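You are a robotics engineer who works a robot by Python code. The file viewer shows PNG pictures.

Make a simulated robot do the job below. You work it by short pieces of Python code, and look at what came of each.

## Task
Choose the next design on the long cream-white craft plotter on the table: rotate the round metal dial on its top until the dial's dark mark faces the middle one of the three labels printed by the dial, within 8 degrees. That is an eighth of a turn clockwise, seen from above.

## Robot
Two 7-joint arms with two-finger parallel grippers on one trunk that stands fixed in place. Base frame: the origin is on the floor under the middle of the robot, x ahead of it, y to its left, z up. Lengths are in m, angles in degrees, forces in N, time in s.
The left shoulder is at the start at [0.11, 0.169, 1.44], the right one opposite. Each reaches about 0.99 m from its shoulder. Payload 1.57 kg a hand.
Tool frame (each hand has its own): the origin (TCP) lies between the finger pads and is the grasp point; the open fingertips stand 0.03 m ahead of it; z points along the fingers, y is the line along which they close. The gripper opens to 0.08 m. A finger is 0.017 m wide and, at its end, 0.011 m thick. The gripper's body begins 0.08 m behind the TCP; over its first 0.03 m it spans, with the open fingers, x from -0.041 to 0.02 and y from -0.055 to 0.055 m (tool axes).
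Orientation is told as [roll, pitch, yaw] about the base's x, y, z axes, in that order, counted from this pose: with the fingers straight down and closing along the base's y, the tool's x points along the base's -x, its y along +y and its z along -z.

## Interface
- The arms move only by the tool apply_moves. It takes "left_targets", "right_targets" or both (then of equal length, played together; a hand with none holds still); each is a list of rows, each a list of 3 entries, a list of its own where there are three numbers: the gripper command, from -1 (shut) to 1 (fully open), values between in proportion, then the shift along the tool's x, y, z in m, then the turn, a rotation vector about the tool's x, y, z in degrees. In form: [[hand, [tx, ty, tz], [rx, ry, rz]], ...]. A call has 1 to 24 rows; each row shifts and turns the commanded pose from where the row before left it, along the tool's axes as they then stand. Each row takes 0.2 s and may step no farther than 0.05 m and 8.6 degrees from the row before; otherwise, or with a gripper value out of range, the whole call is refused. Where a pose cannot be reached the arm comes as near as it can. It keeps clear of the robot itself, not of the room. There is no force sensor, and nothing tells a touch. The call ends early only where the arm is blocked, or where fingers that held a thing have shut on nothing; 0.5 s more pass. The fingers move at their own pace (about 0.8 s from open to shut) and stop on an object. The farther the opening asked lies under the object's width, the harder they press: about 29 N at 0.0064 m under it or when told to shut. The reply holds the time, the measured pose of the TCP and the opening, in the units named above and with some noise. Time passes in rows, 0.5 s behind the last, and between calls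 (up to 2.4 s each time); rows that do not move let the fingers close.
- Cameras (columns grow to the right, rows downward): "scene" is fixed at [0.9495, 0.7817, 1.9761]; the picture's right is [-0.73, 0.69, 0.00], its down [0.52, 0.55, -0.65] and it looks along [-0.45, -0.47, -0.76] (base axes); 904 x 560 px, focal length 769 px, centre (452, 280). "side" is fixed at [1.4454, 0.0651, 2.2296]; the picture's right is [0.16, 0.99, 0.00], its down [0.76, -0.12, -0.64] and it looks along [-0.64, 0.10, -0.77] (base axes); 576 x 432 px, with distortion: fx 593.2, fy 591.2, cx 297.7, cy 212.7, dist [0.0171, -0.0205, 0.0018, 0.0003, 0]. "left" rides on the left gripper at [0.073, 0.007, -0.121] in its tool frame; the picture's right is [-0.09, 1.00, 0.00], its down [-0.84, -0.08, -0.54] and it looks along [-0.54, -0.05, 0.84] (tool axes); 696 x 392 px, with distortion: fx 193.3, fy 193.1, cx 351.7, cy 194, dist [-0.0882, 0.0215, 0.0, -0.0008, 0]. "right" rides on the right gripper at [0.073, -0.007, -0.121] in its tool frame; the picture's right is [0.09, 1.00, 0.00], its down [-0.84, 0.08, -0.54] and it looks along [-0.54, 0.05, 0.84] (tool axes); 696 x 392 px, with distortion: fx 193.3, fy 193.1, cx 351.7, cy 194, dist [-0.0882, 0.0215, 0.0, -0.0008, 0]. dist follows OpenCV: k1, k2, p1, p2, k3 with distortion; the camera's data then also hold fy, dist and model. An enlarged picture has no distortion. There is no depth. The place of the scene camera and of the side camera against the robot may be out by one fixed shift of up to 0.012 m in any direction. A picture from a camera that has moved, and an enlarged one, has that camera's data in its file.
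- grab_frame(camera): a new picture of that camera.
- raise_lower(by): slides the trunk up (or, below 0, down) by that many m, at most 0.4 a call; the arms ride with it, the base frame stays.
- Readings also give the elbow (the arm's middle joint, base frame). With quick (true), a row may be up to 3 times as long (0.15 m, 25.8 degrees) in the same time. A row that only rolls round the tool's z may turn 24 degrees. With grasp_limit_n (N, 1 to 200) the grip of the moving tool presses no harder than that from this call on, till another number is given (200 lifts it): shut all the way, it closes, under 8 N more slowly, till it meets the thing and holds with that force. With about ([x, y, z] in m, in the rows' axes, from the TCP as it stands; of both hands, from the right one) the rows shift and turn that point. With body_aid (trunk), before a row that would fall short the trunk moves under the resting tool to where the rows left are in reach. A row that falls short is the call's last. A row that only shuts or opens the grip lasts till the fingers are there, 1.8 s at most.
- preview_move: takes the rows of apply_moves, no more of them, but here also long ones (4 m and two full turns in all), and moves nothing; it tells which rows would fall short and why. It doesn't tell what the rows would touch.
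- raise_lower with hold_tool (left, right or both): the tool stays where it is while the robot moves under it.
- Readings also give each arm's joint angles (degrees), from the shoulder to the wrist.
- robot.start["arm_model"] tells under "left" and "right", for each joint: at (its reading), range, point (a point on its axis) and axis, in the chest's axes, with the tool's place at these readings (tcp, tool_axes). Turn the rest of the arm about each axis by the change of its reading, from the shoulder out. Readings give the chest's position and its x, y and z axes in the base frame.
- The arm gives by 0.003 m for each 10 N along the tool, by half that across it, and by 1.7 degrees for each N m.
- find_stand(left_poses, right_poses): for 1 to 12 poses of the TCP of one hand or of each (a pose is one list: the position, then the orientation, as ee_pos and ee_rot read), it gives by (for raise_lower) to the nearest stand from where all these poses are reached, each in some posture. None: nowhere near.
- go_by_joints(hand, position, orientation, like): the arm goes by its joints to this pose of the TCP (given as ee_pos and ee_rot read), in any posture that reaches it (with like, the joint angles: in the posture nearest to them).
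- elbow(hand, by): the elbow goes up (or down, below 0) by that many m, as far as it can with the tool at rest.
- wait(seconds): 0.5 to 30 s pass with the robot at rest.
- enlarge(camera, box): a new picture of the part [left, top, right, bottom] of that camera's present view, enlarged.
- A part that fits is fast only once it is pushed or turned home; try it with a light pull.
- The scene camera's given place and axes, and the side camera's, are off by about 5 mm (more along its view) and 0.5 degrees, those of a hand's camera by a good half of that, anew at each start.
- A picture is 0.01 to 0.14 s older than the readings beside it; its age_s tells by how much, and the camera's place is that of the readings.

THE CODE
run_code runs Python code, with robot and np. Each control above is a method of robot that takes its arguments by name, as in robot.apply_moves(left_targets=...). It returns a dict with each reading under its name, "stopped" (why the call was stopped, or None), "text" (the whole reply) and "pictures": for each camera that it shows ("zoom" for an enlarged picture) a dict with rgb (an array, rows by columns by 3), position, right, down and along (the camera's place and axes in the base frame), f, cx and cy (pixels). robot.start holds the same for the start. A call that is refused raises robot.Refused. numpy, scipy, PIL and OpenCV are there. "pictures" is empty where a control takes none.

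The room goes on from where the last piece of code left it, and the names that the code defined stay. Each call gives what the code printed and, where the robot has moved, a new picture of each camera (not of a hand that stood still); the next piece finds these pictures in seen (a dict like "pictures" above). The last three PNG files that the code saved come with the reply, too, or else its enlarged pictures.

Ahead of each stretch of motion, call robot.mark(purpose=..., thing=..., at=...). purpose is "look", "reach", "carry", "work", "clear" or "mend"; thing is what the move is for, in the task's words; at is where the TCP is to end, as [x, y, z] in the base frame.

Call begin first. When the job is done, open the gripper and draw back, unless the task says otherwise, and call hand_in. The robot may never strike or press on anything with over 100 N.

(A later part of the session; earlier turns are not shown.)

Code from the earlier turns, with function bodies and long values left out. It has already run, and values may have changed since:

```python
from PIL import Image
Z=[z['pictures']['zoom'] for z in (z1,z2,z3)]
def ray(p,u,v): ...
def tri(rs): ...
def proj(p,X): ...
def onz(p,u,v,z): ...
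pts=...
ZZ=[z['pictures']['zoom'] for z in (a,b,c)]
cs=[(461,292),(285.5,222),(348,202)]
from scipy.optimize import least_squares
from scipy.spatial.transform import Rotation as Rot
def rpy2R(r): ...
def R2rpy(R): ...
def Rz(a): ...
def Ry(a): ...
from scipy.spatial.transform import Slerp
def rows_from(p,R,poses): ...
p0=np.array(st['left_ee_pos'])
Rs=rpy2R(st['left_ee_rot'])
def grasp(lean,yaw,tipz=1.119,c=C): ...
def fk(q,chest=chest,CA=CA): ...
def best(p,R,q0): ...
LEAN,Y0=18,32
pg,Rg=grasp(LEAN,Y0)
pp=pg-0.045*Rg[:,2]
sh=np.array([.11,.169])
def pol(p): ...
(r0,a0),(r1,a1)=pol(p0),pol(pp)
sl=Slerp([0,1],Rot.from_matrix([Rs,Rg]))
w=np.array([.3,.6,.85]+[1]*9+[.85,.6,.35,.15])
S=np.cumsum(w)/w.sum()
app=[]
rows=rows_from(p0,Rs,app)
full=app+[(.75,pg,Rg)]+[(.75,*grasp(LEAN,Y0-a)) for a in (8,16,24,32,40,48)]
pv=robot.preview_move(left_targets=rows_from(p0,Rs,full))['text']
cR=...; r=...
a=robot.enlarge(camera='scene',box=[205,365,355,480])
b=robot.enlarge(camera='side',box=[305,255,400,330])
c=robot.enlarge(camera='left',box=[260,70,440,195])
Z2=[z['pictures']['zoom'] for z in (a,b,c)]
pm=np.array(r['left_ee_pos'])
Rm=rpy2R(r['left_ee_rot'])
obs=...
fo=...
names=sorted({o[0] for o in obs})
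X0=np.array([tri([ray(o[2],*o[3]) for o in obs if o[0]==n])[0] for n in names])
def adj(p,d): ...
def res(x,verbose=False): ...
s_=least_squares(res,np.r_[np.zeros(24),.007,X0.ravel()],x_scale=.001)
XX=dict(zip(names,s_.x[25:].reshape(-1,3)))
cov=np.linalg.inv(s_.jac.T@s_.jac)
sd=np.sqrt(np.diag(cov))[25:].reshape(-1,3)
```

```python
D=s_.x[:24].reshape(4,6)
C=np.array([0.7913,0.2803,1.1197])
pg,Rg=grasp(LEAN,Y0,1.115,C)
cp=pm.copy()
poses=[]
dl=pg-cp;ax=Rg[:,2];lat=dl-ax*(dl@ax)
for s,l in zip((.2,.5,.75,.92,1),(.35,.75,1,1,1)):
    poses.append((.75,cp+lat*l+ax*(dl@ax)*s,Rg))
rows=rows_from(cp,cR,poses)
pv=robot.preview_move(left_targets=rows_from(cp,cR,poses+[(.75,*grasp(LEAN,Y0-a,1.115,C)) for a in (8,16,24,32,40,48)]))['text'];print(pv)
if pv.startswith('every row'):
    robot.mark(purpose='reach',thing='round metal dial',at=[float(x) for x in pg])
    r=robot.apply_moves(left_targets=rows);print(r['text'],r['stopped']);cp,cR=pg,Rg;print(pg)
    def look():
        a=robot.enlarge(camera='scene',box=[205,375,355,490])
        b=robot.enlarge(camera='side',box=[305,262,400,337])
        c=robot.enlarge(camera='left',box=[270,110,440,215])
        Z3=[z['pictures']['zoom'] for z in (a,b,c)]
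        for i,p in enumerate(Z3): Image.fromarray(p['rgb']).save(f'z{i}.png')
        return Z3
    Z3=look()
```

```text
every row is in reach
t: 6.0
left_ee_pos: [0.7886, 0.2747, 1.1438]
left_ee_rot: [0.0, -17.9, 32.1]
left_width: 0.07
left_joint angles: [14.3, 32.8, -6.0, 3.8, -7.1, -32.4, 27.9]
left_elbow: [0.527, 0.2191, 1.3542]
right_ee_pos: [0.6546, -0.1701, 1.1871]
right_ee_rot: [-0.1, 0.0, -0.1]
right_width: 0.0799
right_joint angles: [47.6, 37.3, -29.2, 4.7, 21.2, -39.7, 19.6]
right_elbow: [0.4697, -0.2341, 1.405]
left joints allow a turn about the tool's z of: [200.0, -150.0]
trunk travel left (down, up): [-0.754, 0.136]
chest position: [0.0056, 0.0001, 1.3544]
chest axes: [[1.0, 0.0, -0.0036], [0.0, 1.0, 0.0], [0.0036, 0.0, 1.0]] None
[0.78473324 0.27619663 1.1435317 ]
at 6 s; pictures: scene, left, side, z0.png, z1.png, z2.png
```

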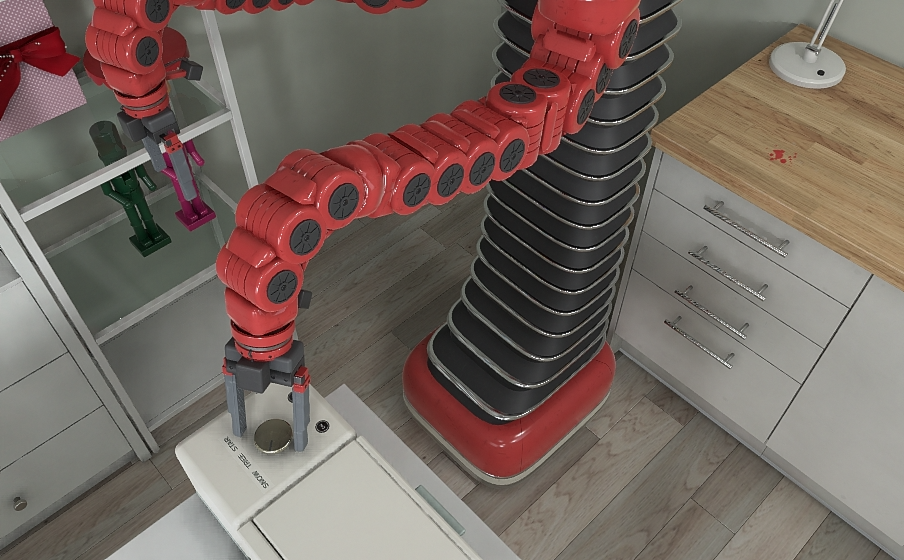

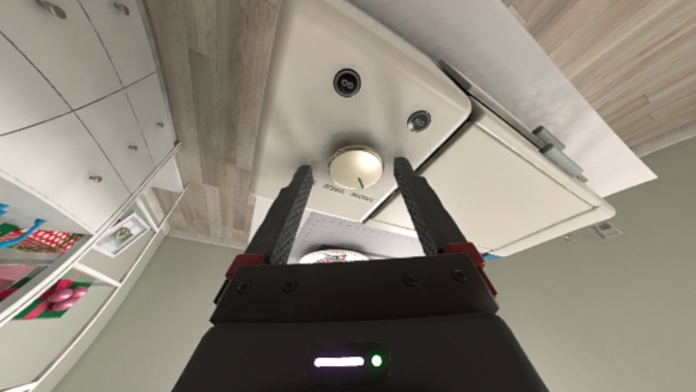

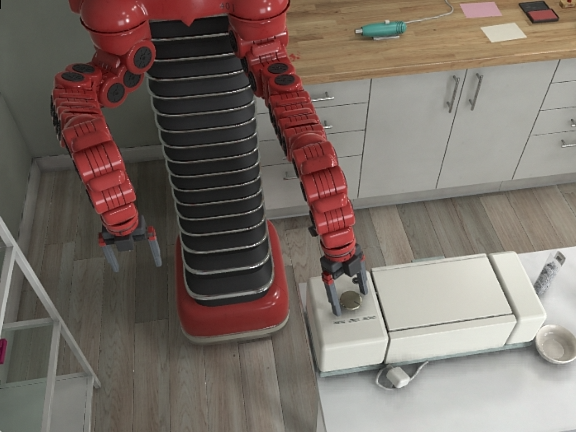

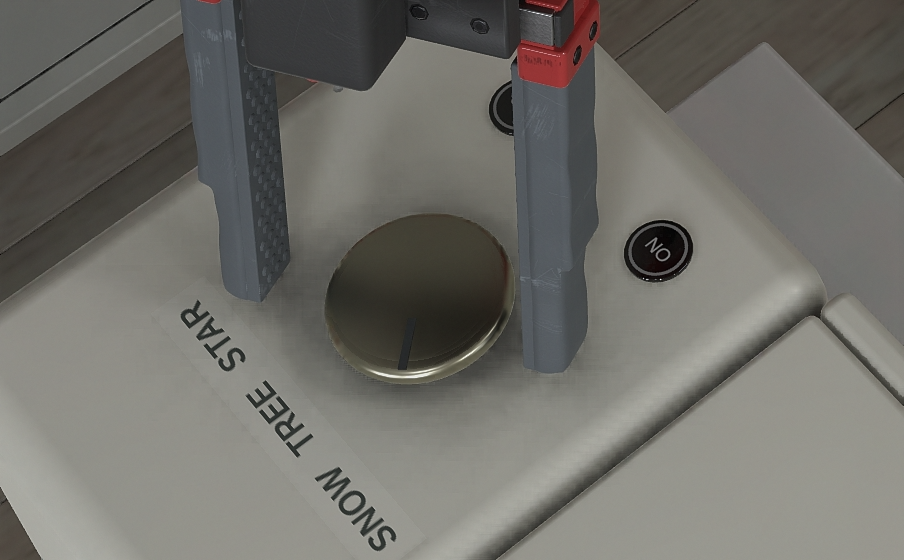

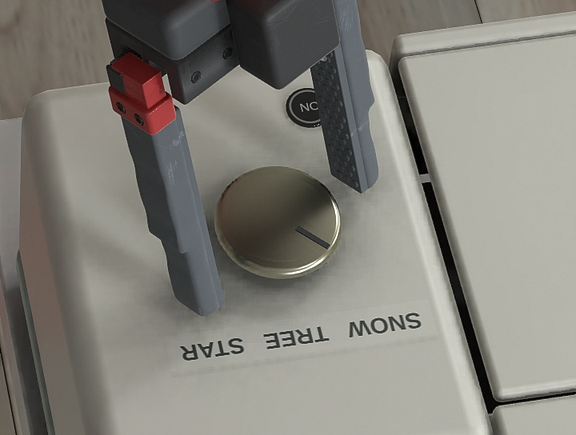

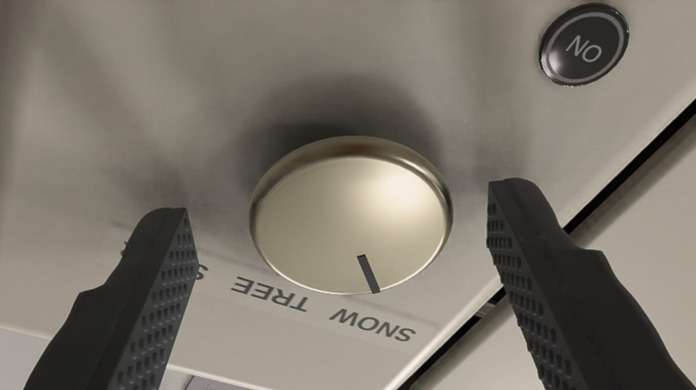

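```python
pm2=np.array(r['left_ee_pos']);Rm2=rpy2R(r['left_ee_rot'])
fo2=[((-1,-1),0,(261,301)),((1,-1),0,(290,260)),((-1,1),0,(524,367)),((-1,1),1,(363,193)),((1,1),1,(332,175)),((-1,-1),1,(220,306))]
def rr(x):
    o_=[]
    for (sx,sy),i,uv in fo2:
        q=adj(Z3[i],D[i]);P=x+Rm2@np.array([sx*.0078,sy*.0356,.03]);o_+=list((proj(q,P)-uv)*((P-q['position'])@q['along'])/q['f']*1000)
    return o_
t=least_squares(rr,pm2);print('fixed cams TCP',t.x.round(4),t.fun.round(1))
lo={'ON':(584,47),'min':(361,256),'mout':(376.5,291.5),'TREE':(271,295),'SNOW':(372,325),'C':(351,214)}
def rl(x):
    q=adj(Z3[2],D[3]);q['position']=q['position']+x;o_=[]
    for n,uv in lo.items():
        P=XX[n];o_+=list((proj(q,P)-uv)*((P-q['position'])@q['along'])/q['f']*1000)
    return o_
t2=least_squares(rl,np.zeros(3));print('hand cam TCP',(pm2+t2.x).round(4),t2.fun.round(1))
for p in (t.x,pm2+t2.x,pm2): print('dial in tool',(Rm2.T@(C-p)).round(4))
```

```text
fixed cams TCP [0.7886 0.2744 1.1446] [-0.1  0.4 -0.3  0.4  0.1 -0.2 -1.   0.1 -0.3 -0.1  1.  -0.7]
hand cam TCP [0.788  0.2745 1.1441] [ 0.1 -0.3 -0.1 -0.3 -0.1  0.  -0.3 -0.6  0.1 -0.3  0.3  1.5]
dial in tool [0.0024 0.0036 0.0254]
dial in tool [0.0019 0.0031 0.0251]
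dial in tool [0.0024 0.0033 0.0246]
at 6 s; pictures: none, as the robot has not moved
```

```python
robot.mark(purpose='reach',thing='round metal dial',at=[float(x) for x in pg])
d=pg-np.array([0.7884,0.2745,1.1441])
r=robot.apply_moves(left_targets=[[0.45,[float(x) for x in Rg.T@d],[0,0,0]]])
pm3=np.array(r['left_ee_pos']);e=rpy2R(r['left_ee_rot']).T@(C-pm3);print(pm3,r['left_width'],e.round(4))
if abs(e[1])<0.0013 and abs(e[0])<0.002 and e[2]<0.0265:
    r=robot.apply_moves(left_targets=[[-1,[0,0,0],[0,0,0]]],grasp_limit_n=20)
    print(r['text'],r['stopped'])
Z3=look()
```

```text
[0.7847 0.276  1.1428] 0.058 [-0.0004  0.0002  0.0244]
t: 8.5
left_ee_pos: [0.7851, 0.2762, 1.1426]
left_ee_rot: [-0.1, -18.3, 32.3]
left_width: 0.047
left_joint angles: [15.3, 31.5, -6.6, 5.8, -8.1, -33.8, 27.5]
left_elbow: [0.5239, 0.2258, 1.3435]
right_ee_pos: [0.6548, -0.1694, 1.187]
right_ee_rot: [-0.1, 0.0, -0.1]
right_width: 0.0799
right_joint angles: [47.5, 37.3, -29.2, 4.7, 21.2, -39.7, 19.7]
right_elbow: [0.4697, -0.2341, 1.405]
left joints allow a turn about the tool's z of: [200.0, -150.0]
trunk travel left (down, up): [-0.754, 0.136]
chest position: [0.0058, 0.0004, 1.3545]
chest axes: [[1.0, 0.0, -0.0037], [0.0, 1.0, -0.0002], [0.0037, 0.0002, 1.0]] None
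at 9 s; pictures: scene, left, side, z0.png, z1.png, z2.png
```

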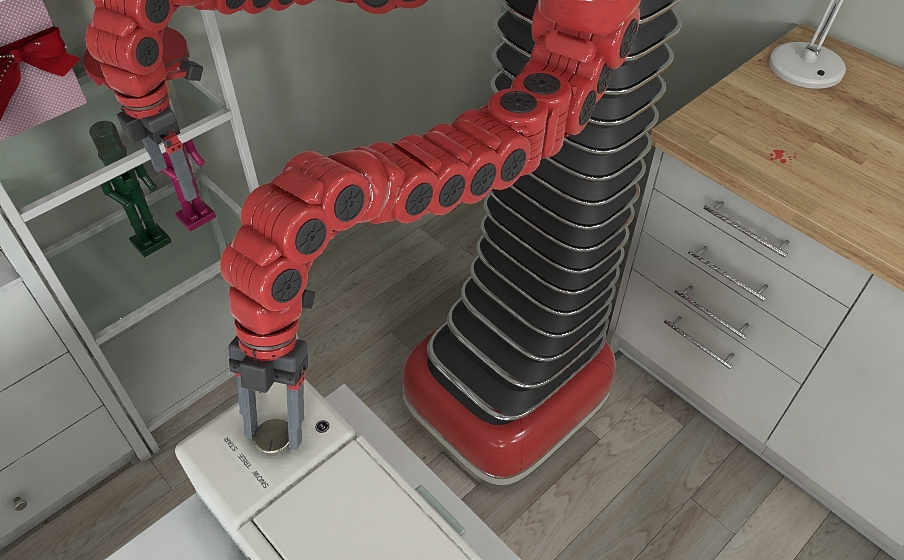

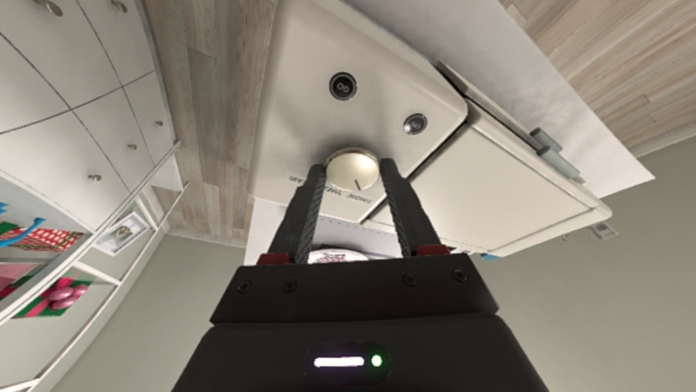

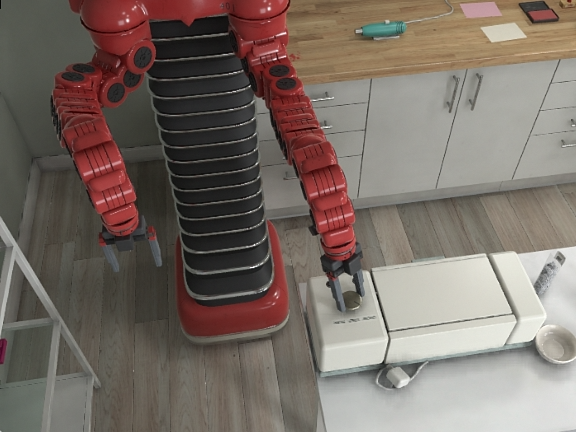

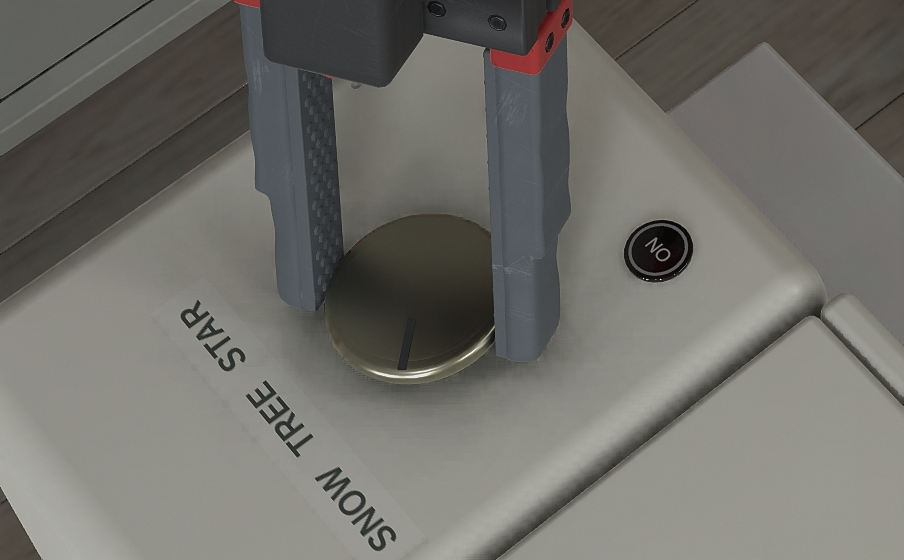

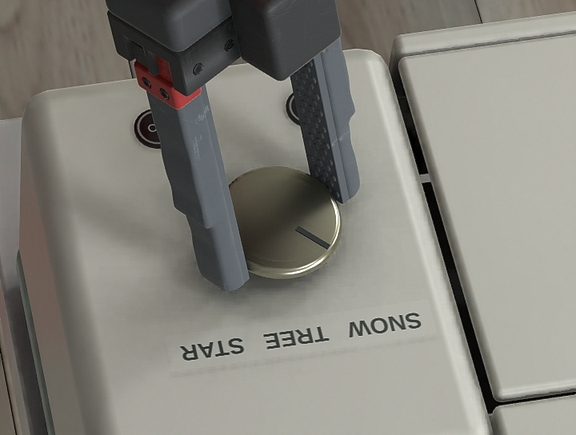

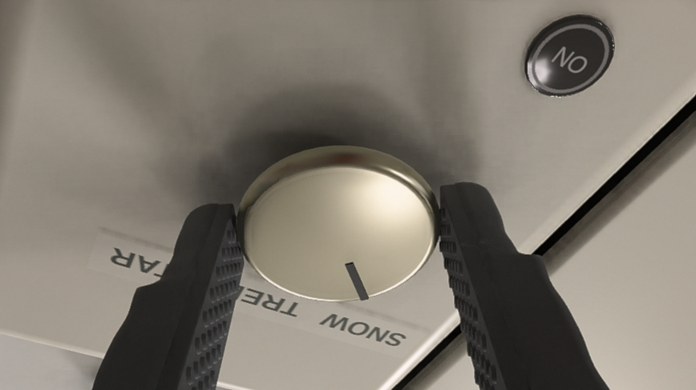

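```python
w=np.array([.4,.75]+[1]*10+[.75,.4]);A=np.cumsum(w)/w.sum()*46
poses=[(-1,*grasp(LEAN,Y0-a,1.115,C)) for a in A]
rows=rows_from(pg,Rg,poses)
pv=robot.preview_move(left_targets=rows)['text'];print(pv)
if pv.startswith('every row'):
    robot.mark(purpose='work',thing='round metal dial',at=[float(x) for x in poses[-1][1]])
    r=robot.apply_moves(left_targets=rows);print(r['text'],r['stopped'])
    cp,cR=poses[-1][1:];print(cp,R2rpy(cR))
    Z4=look()
```

```text
every row is in reach
t: 11.7
left_ee_pos: [0.784, 0.2824, 1.1425]
left_ee_rot: [0.1, -18.2, -14.0]
left_width: 0.0473
left_joint angles: [27.1, 32.3, -9.4, 4.6, 9.1, -32.5, -19.7]
left_elbow: [0.5078, 0.283, 1.3482]
right_ee_pos: [0.6557, -0.1695, 1.1874]
right_ee_rot: [-0.1, 0.0, -0.1]
right_width: 0.0799
right_joint angles: [47.5, 37.3, -29.2, 4.8, 21.2, -39.7, 19.7]
right_elbow: [0.4697, -0.2341, 1.405]
left joints allow a turn about the tool's z of: [150.0, -200.0]
trunk travel left (down, up): [-0.754, 0.136]
chest position: [0.0069, -0.0003, 1.3557]
chest axes: [[1.0, -0.0001, -0.0045], [0.0001, 1.0, 0.0], [0.0045, 0.0, 1.0]] None
[0.78378662 0.28217329 1.1435317 ] [-1.59027734e-15 -1.80000000e+01 -1.40000000e+01]
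at 12 s; pictures: scene, left, side, z0.png, z1.png, z2.png
```

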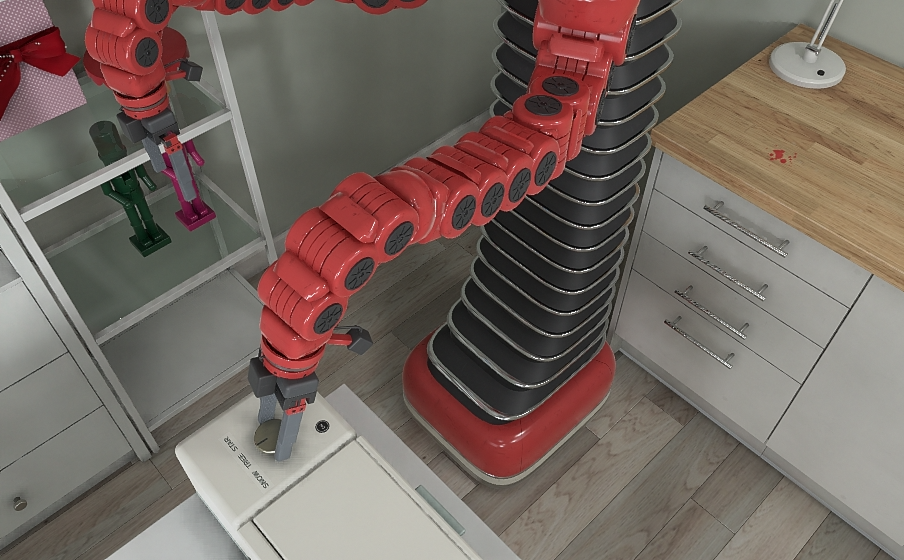

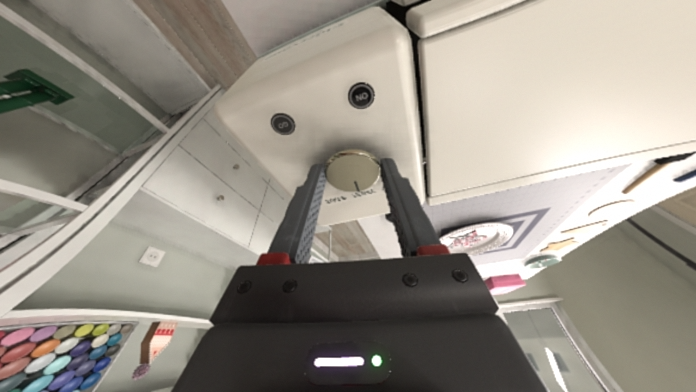

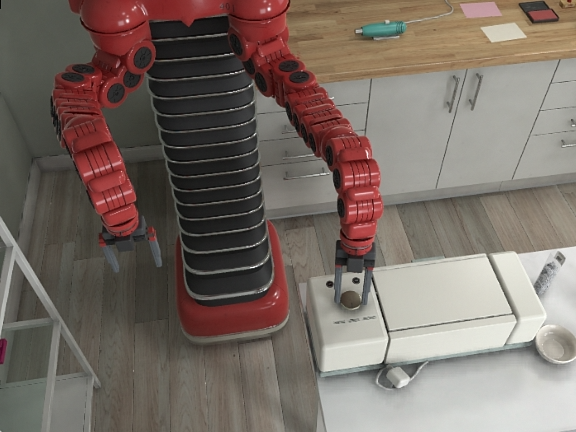

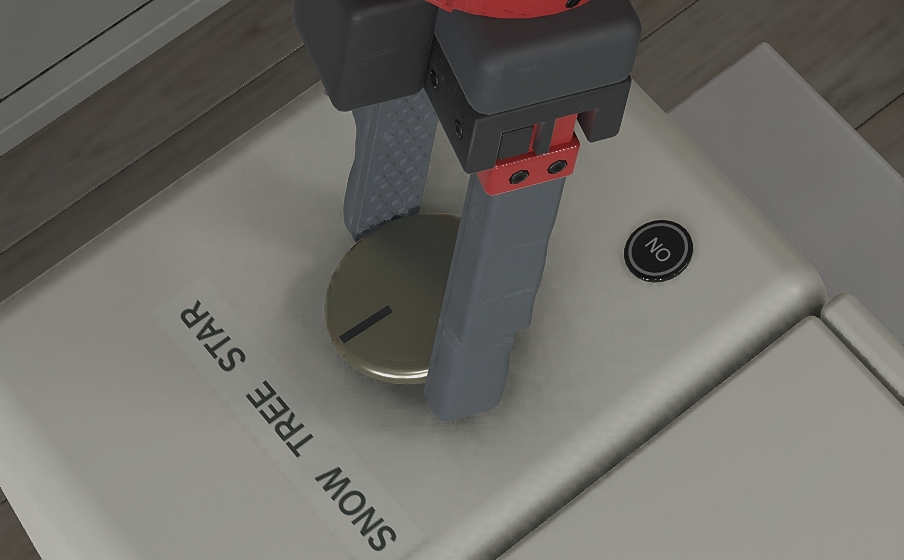

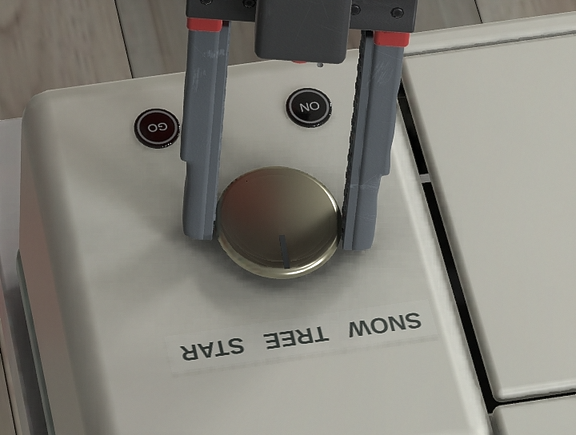

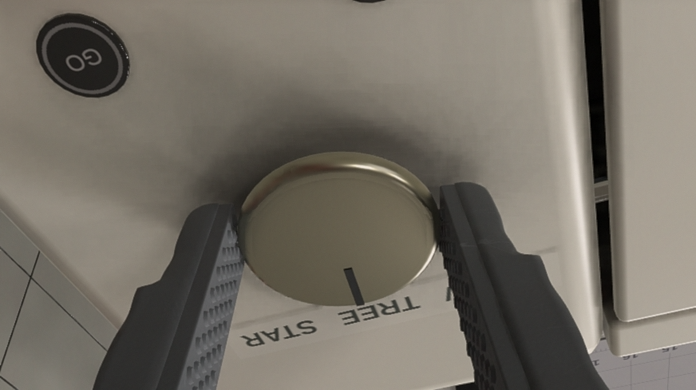

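```python
angs=[]
for p,d_,(a,b) in zip(Z4,D[[0,1,3]],[((390,308.5),(342,340)),((282.5,235),(287,268)),((348.5,268),(360,305))]):
    q=adj(p,d_);A_=onz(q,*a,1.1233);B_=onz(q,*b,1.1233);angs.append(np.degrees(np.arctan2(*(B_-A_)[1::-1])))
print(np.round(angs,1),'TREE at',np.degrees(np.arctan2(*(XX['TREE']-C)[1::-1])))
ax=cR[:,2]
poses=[(1,cp,cR)]
for u,b in zip((.008,.024,.044,.06,.07,.075),(0,0,.006,.022,.042,.055)):
    poses.append((1,cp-ax*u+np.array([-b,0,0]),cR))
rows=rows_from(cp,cR,poses)
pv=robot.preview_move(left_targets=rows)['text'];print(pv)
if abs(np.mean(angs)+1)<3 and pv.startswith('every row'):
    robot.mark(purpose='clear',thing='round metal dial',at=[float(x) for x in poses[-1][1]])
    rows[0]=[1,[0,0,0],[0,0,0]]
    r=robot.apply_moves(left_targets=rows);print(r['text'],r['stopped'])
    Z5=look()
```

```text
[-3.9 -5.7 -6.4] TREE at -3.2113354559264145
every row is in reach
at 12 s; pictures: scene, side
```

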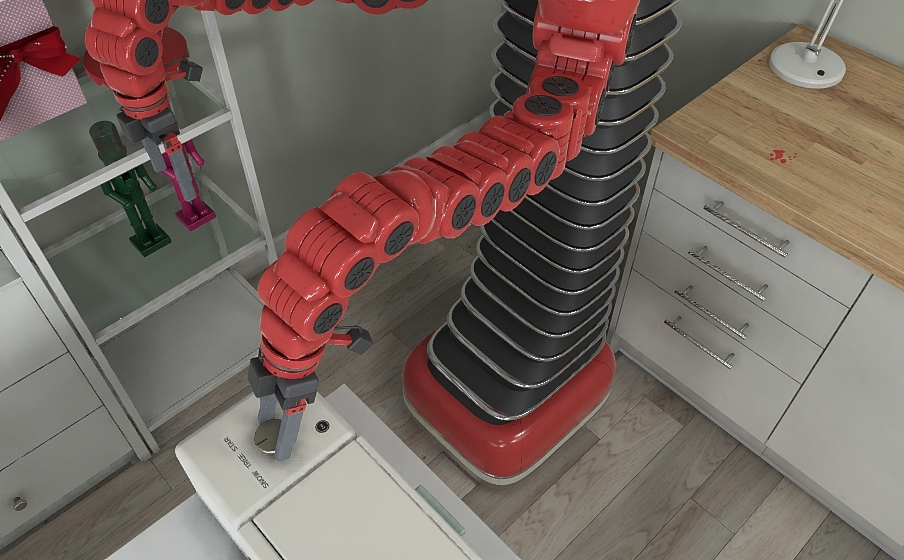

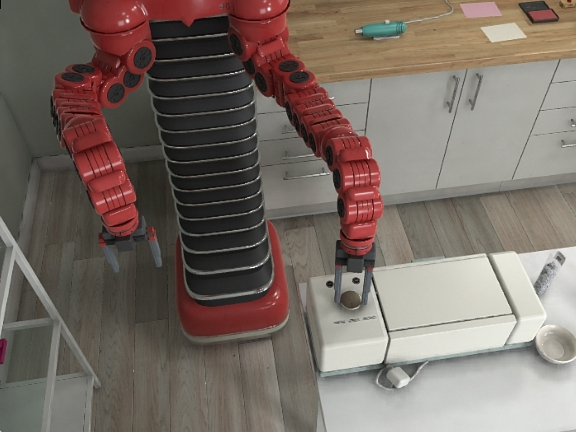

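```python
import cv2
def topview(p,d_,z,half=.03,n=600,c=C):
    q=adj(p,d_);g=(np.arange(n)-n/2+.5)*2*half/n
    X,Y=np.meshgrid(c[0]+g,c[1]-g)
    uv=proj(q,np.stack([X,Y,np.full_like(X,z)],-1)).astype(np.float32)
    return cv2.remap(p['rgb'],uv[...,0],uv[...,1],cv2.INTER_LINEAR)
def fine():
    a=robot.enlarge(camera='scene',box=[235,405,310,465])['pictures']['zoom']
    b=robot.enlarge(camera='side',box=[328,283,374,317])['pictures']['zoom']
    return a,b
def markang(im):
    f=cv2.GaussianBlur(im.astype(float),(0,0),1.5);m=(f[...,2]-f[...,0]>-3)&(f.mean(-1)<85)
    yy,xx=np.mgrid[:600,:600];m&=np.hypot(xx-300,yy-300)<235
    n,l,s,c=cv2.connectedComponentsWithStats(m.astype(np.uint8));o=[]
    for i in range(1,n):
        if s[i,4]>1000:
            P=np.c_[xx[l==i],-yy[l==i]];u,sv,vt=np.linalg.svd(P-P.mean(0),full_matrices=False);v=vt[0]*np.sign(vt[0][0])
            o.append((int(s[i,4]),c[i].round(1),round(np.degrees(np.arctan2(v[1],v[0])),1),round(np.degrees(np.arctan2(299.5-c[i][1],c[i][0]-299.5)),1)))
    return o
a,b=fine()
ims=[topview(ZZ[0],D[0],1.1233),topview(ZZ[1],D[1],1.1233),topview(Z3[2],D[3],1.1233),topview(a,D[0],1.1233),topview(b,D[1],1.1233),topview(Z4[2],D[3],1.1233)]
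for im in ims:print(markang(im))
Image.fromarray(np.vstack([np.hstack(ims[:3]),np.hstack(ims[3:])])).save('top.png')
```

```text
[(2840, array([409.7, 194.1]), np.float64(44.8), np.float64(43.7))]
[(2650, array([407.2, 197.6]), np.float64(44.9), np.float64(43.4))]
[(1089, array([414.1, 497.5]), np.float64(30.1), np.float64(-59.9))]
[(27369, array([222.1, 238.1]), np.float64(42.9), np.float64(141.5)), (3080, array([452.4, 310.8]), np.float64(-4.5), np.float64(-4.2)), (12480, array([235.2, 470.2]), np.float64(-54.4), np.float64(-110.6))]
[(2699, array([450.2, 313. ]), np.float64(-4.5), np.float64(-5.1)), (1459, array([254. , 521.7]), np.float64(-11.8), np.float64(-101.6))]
[(1272, array([448.9, 297.6]), np.float64(-4.6), np.float64(0.7)), (1881, array([219.9, 503.9]), np.float64(-19.4), np.float64(-111.3))]
at 12 s; pictures: top.png
```

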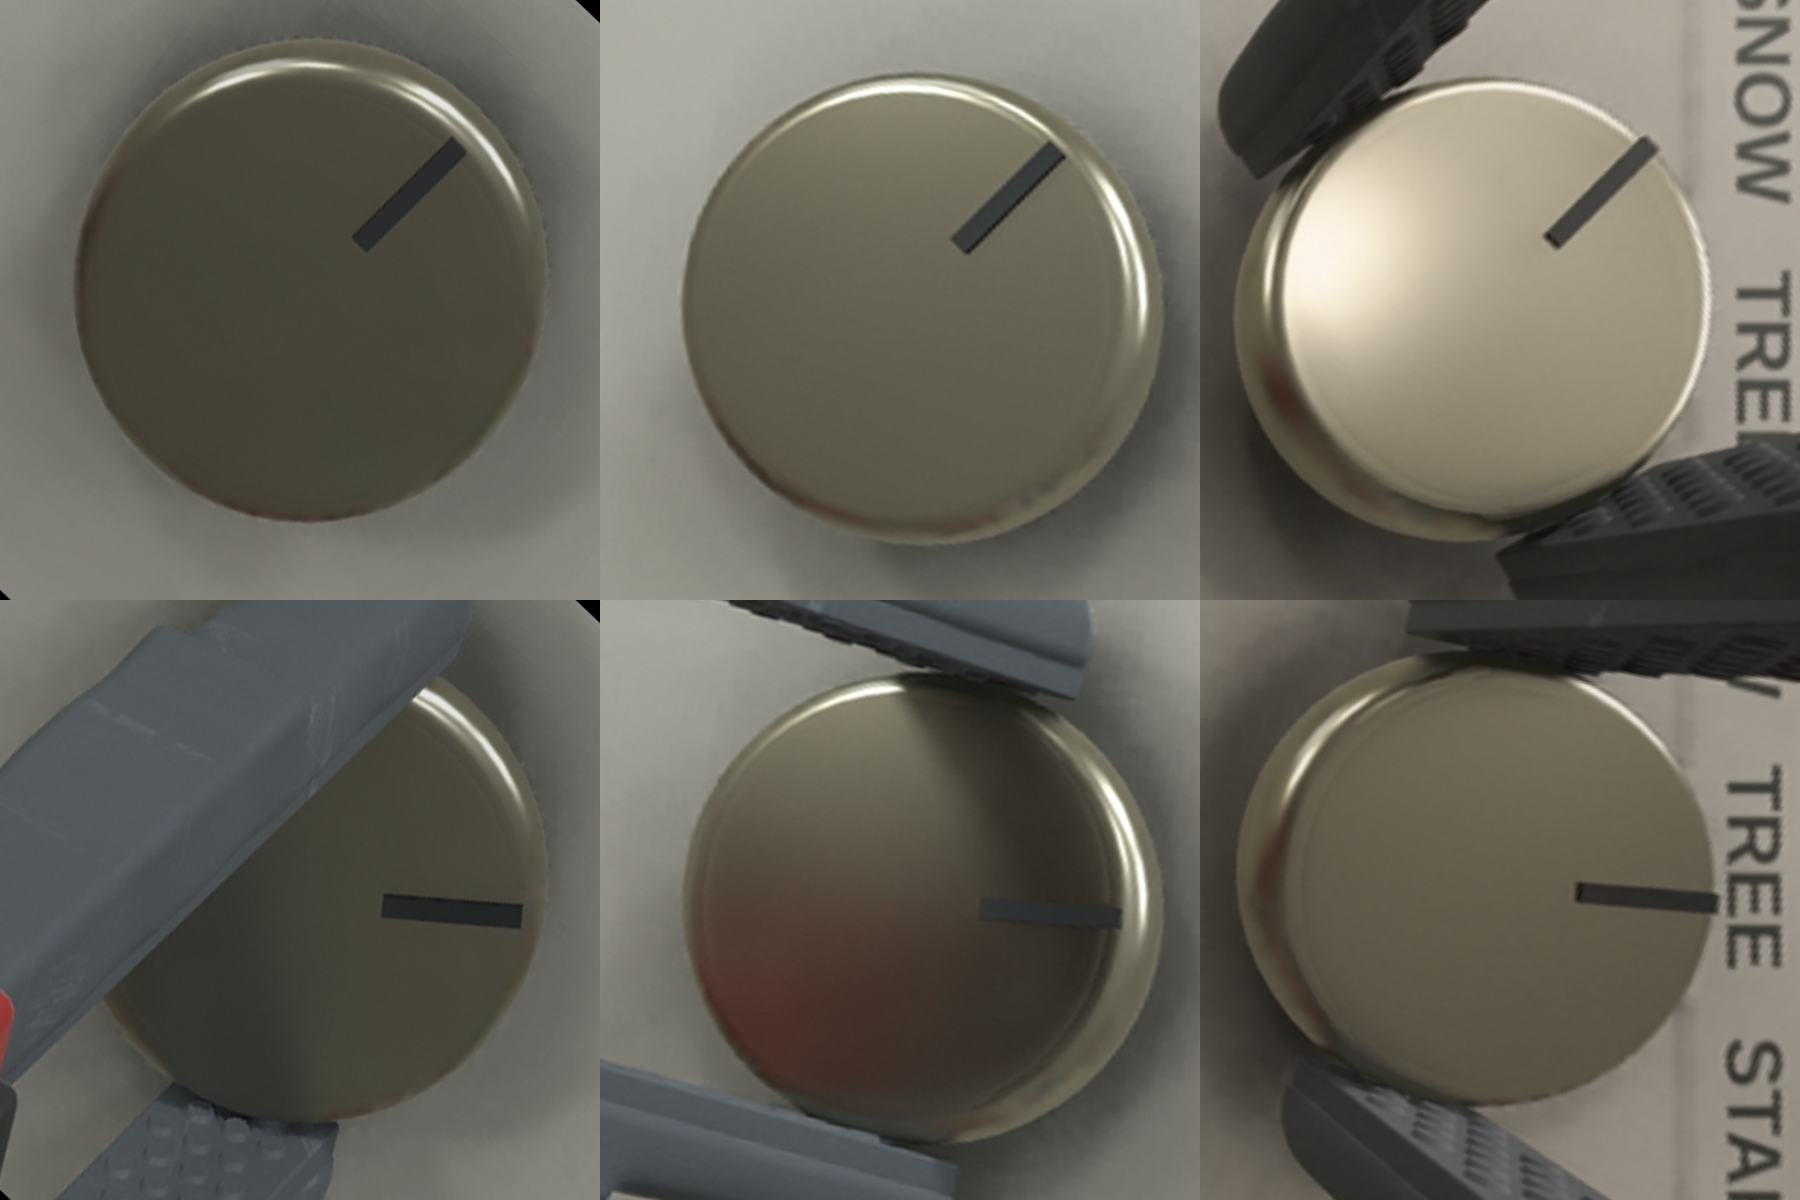

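```python
robot.mark(purpose='clear',thing='round metal dial',at=[float(x) for x in poses[-1][1]])
r=robot.apply_moves(left_targets=[[1,[0,0,0],[0,0,0]]]);print(r['left_ee_pos'],r['left_width'],r['stopped'])
a,b=fine()
ims=[topview(a,D[0],1.1233),topview(b,D[1],1.1233)]
for im in ims:print(markang(im))
Image.fromarray(np.hstack(ims)).save('top.png')
```

```text
[0.7821, 0.2823, 1.1427] 0.08 None
[(12786, array([165.2, 153.1]), np.float64(42.6), np.float64(132.5)), (3104, array([452. , 311.5]), np.float64(-4.7), np.float64(-4.5))]
[(2669, array([450. , 313.5]), np.float64(-4.7), np.float64(-5.3))]
at 13 s; pictures: scene, left, side, top.png
```

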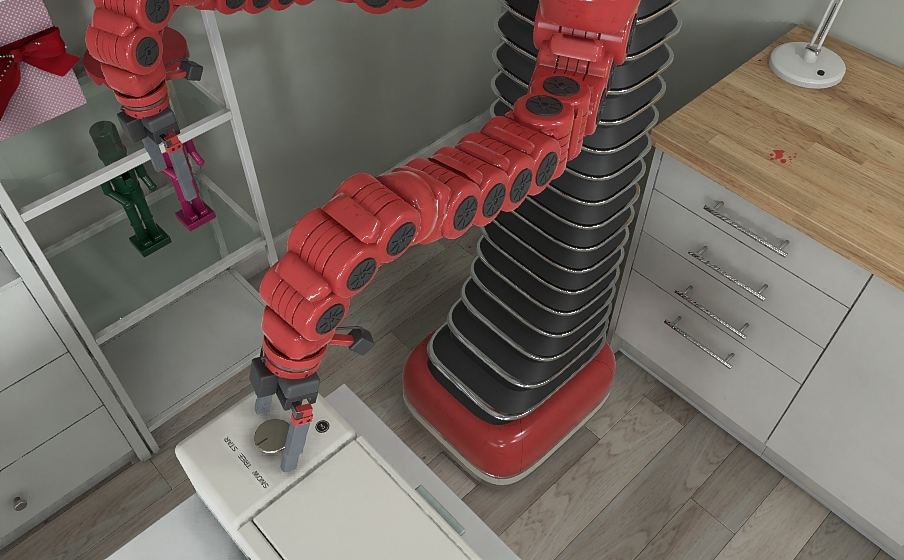

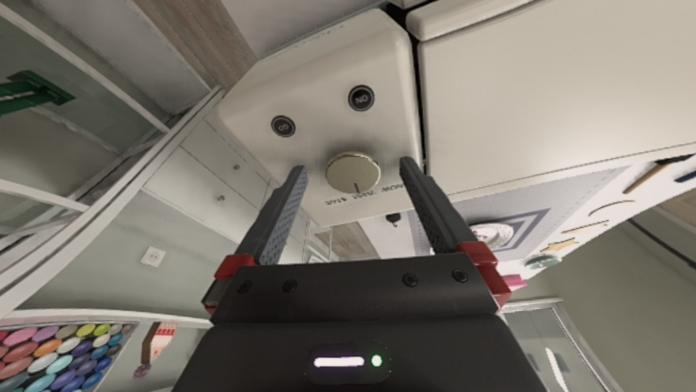

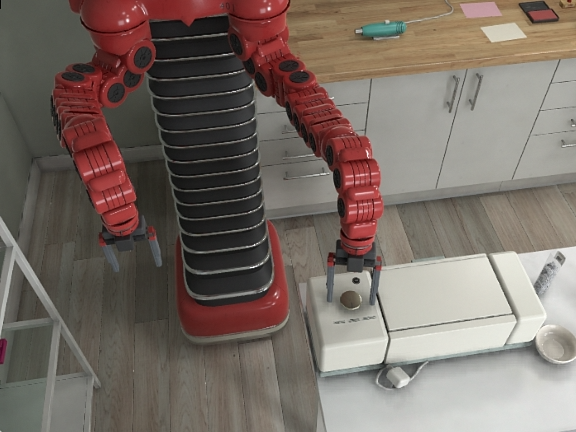

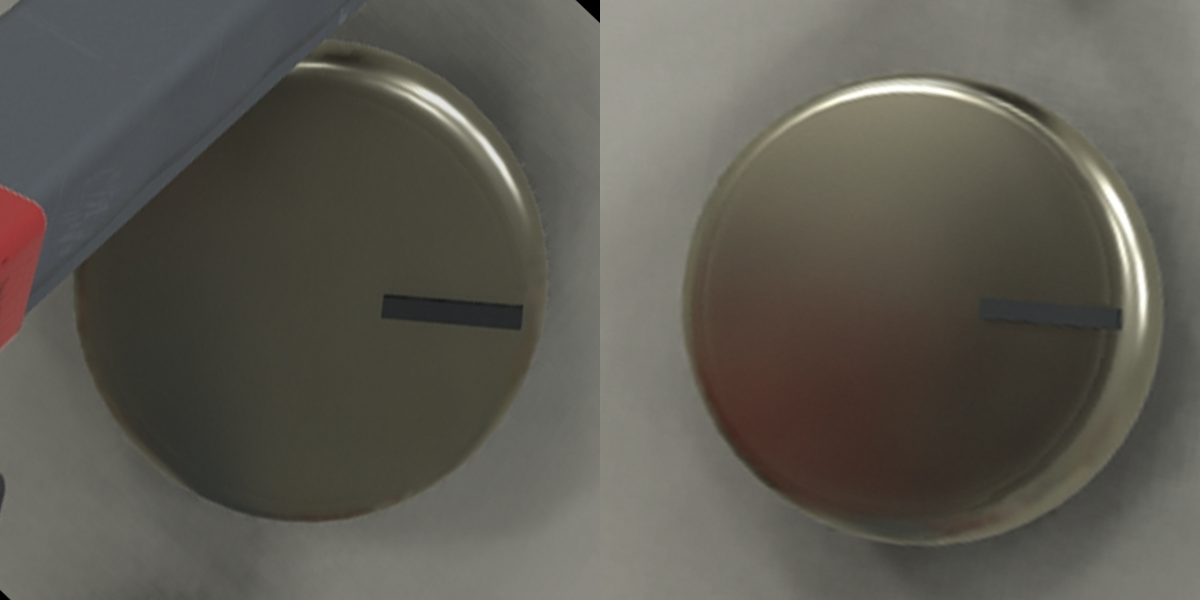

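```python
poses=[(1,cp-ax*u+np.array([-b,0,0]),cR) for u,b in zip((.01,.03,.055,.075,.087,.09),(0,0,.01,.035,.062,.075))]
rows=rows_from(cp,cR,poses)
pv=robot.preview_move(left_targets=rows)['text'];print(pv)
if pv.startswith('every row'):
    robot.mark(purpose='clear',thing='round metal dial',at=[float(x) for x in poses[-1][1]])
    r=robot.apply_moves(left_targets=rows);print(r['text'],r['stopped'])
    a,b=fine()
    for im in [topview(a,D[0],1.1233),topview(b,D[1],1.1233)]:print(markang(im))
    Z5=look()
```

```text
every row is in reach
t: 15.7
left_ee_pos: [0.6836, 0.2878, 1.2272]
left_ee_rot: [0.0, -18.2, -14.1]
left_width: 0.08
left_joint angles: [63.2, 32.6, -30.5, 10.9, 13.5, -39.6, -7.1]
left_elbow: [0.4337, 0.3238, 1.3746]
right_ee_pos: [0.6558, -0.1679, 1.1869]
right_ee_rot: [-0.2, 0.0, -0.1]
right_width: 0.0799
right_joint angles: [47.5, 37.1, -29.3, 4.8, 20.7, -39.7, 19.6]
right_elbow: [0.4707, -0.2339, 1.4058]
left joints allow a turn about the tool's z of: [160.0, -180.0]
trunk travel left (down, up): [-0.754, 0.136]
chest position: [0.0051, 0.0017, 1.3567]
chest axes: [[1.0, 0.0001, -0.0033], [-0.0001, 1.0, -0.0003], [0.0033, 0.0003, 1.0]] None
[(3126, array([452.4, 311.5]), np.float64(-4.8), np.float64(-4.5))]
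[(2429, array([450.1, 313.6]), np.float64(-4.7), np.float64(-5.3))]
at 16 s; pictures: scene, left, side, z0.png, z1.png, z2.png
```

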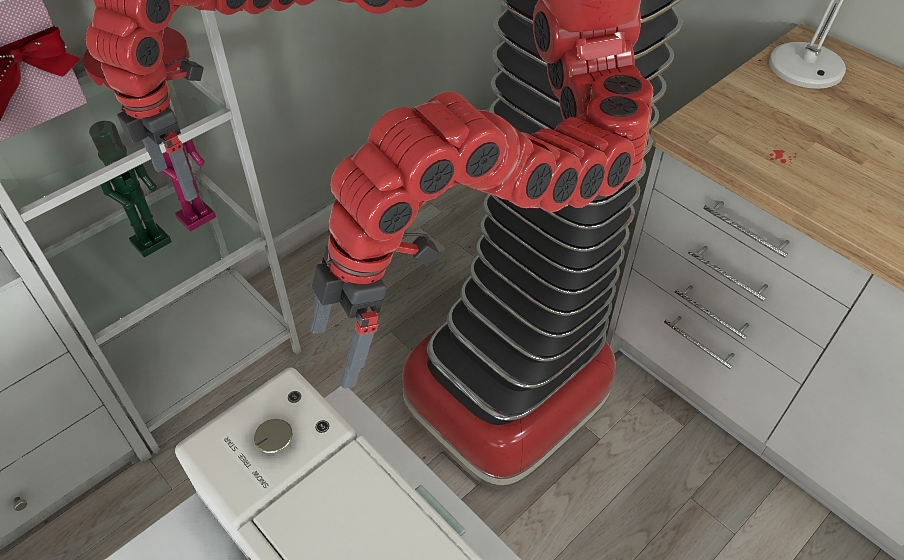

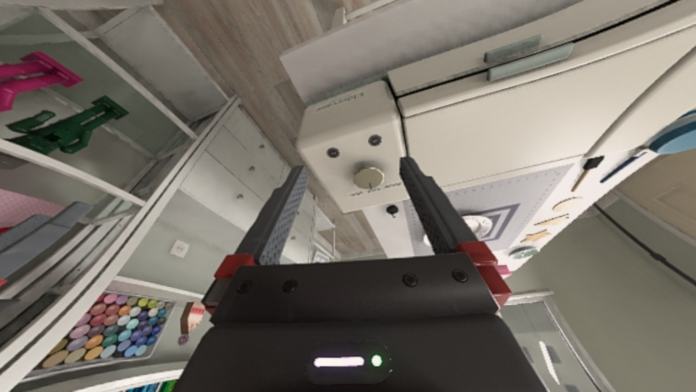

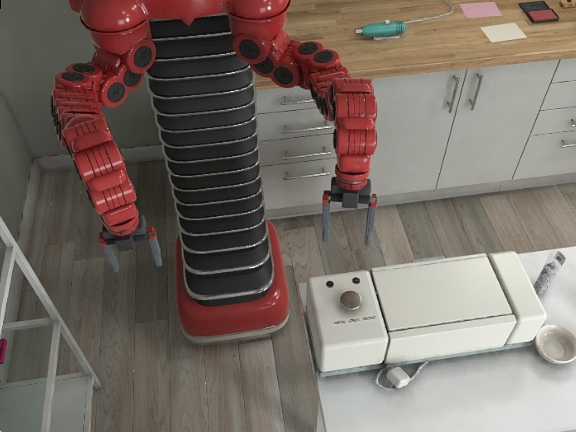

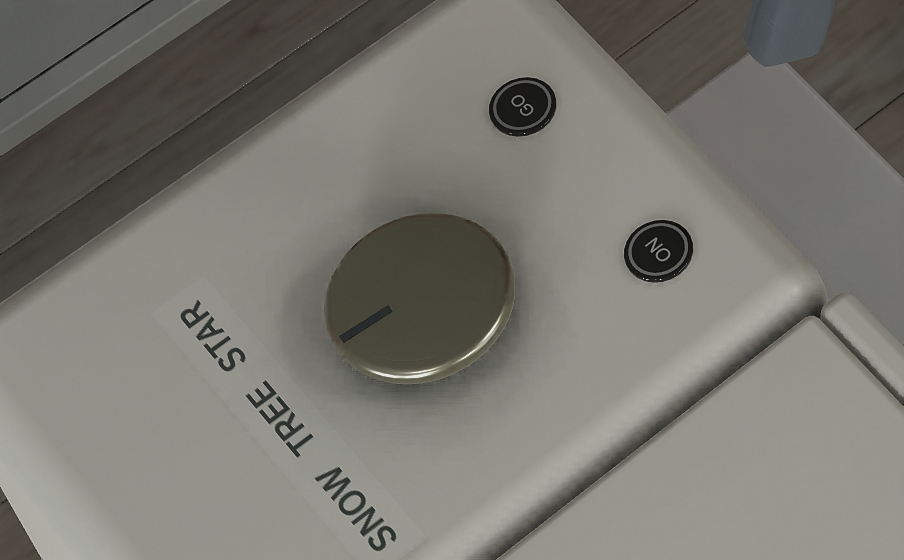

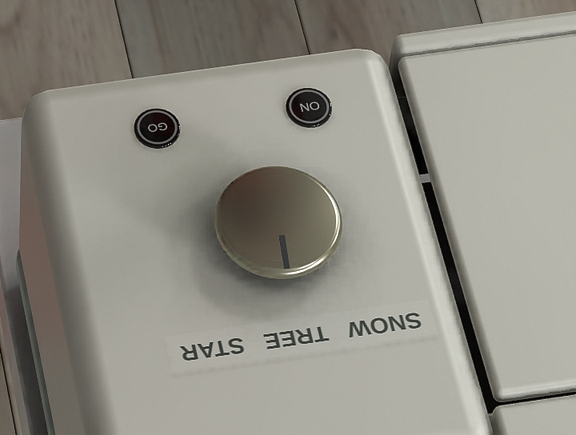

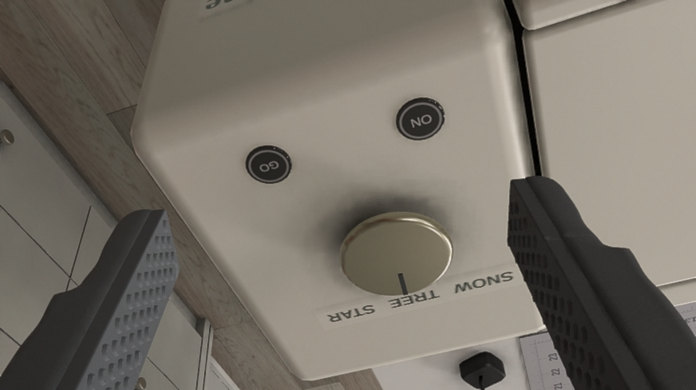

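Request:
hand_in()

```text
Handed in.
```

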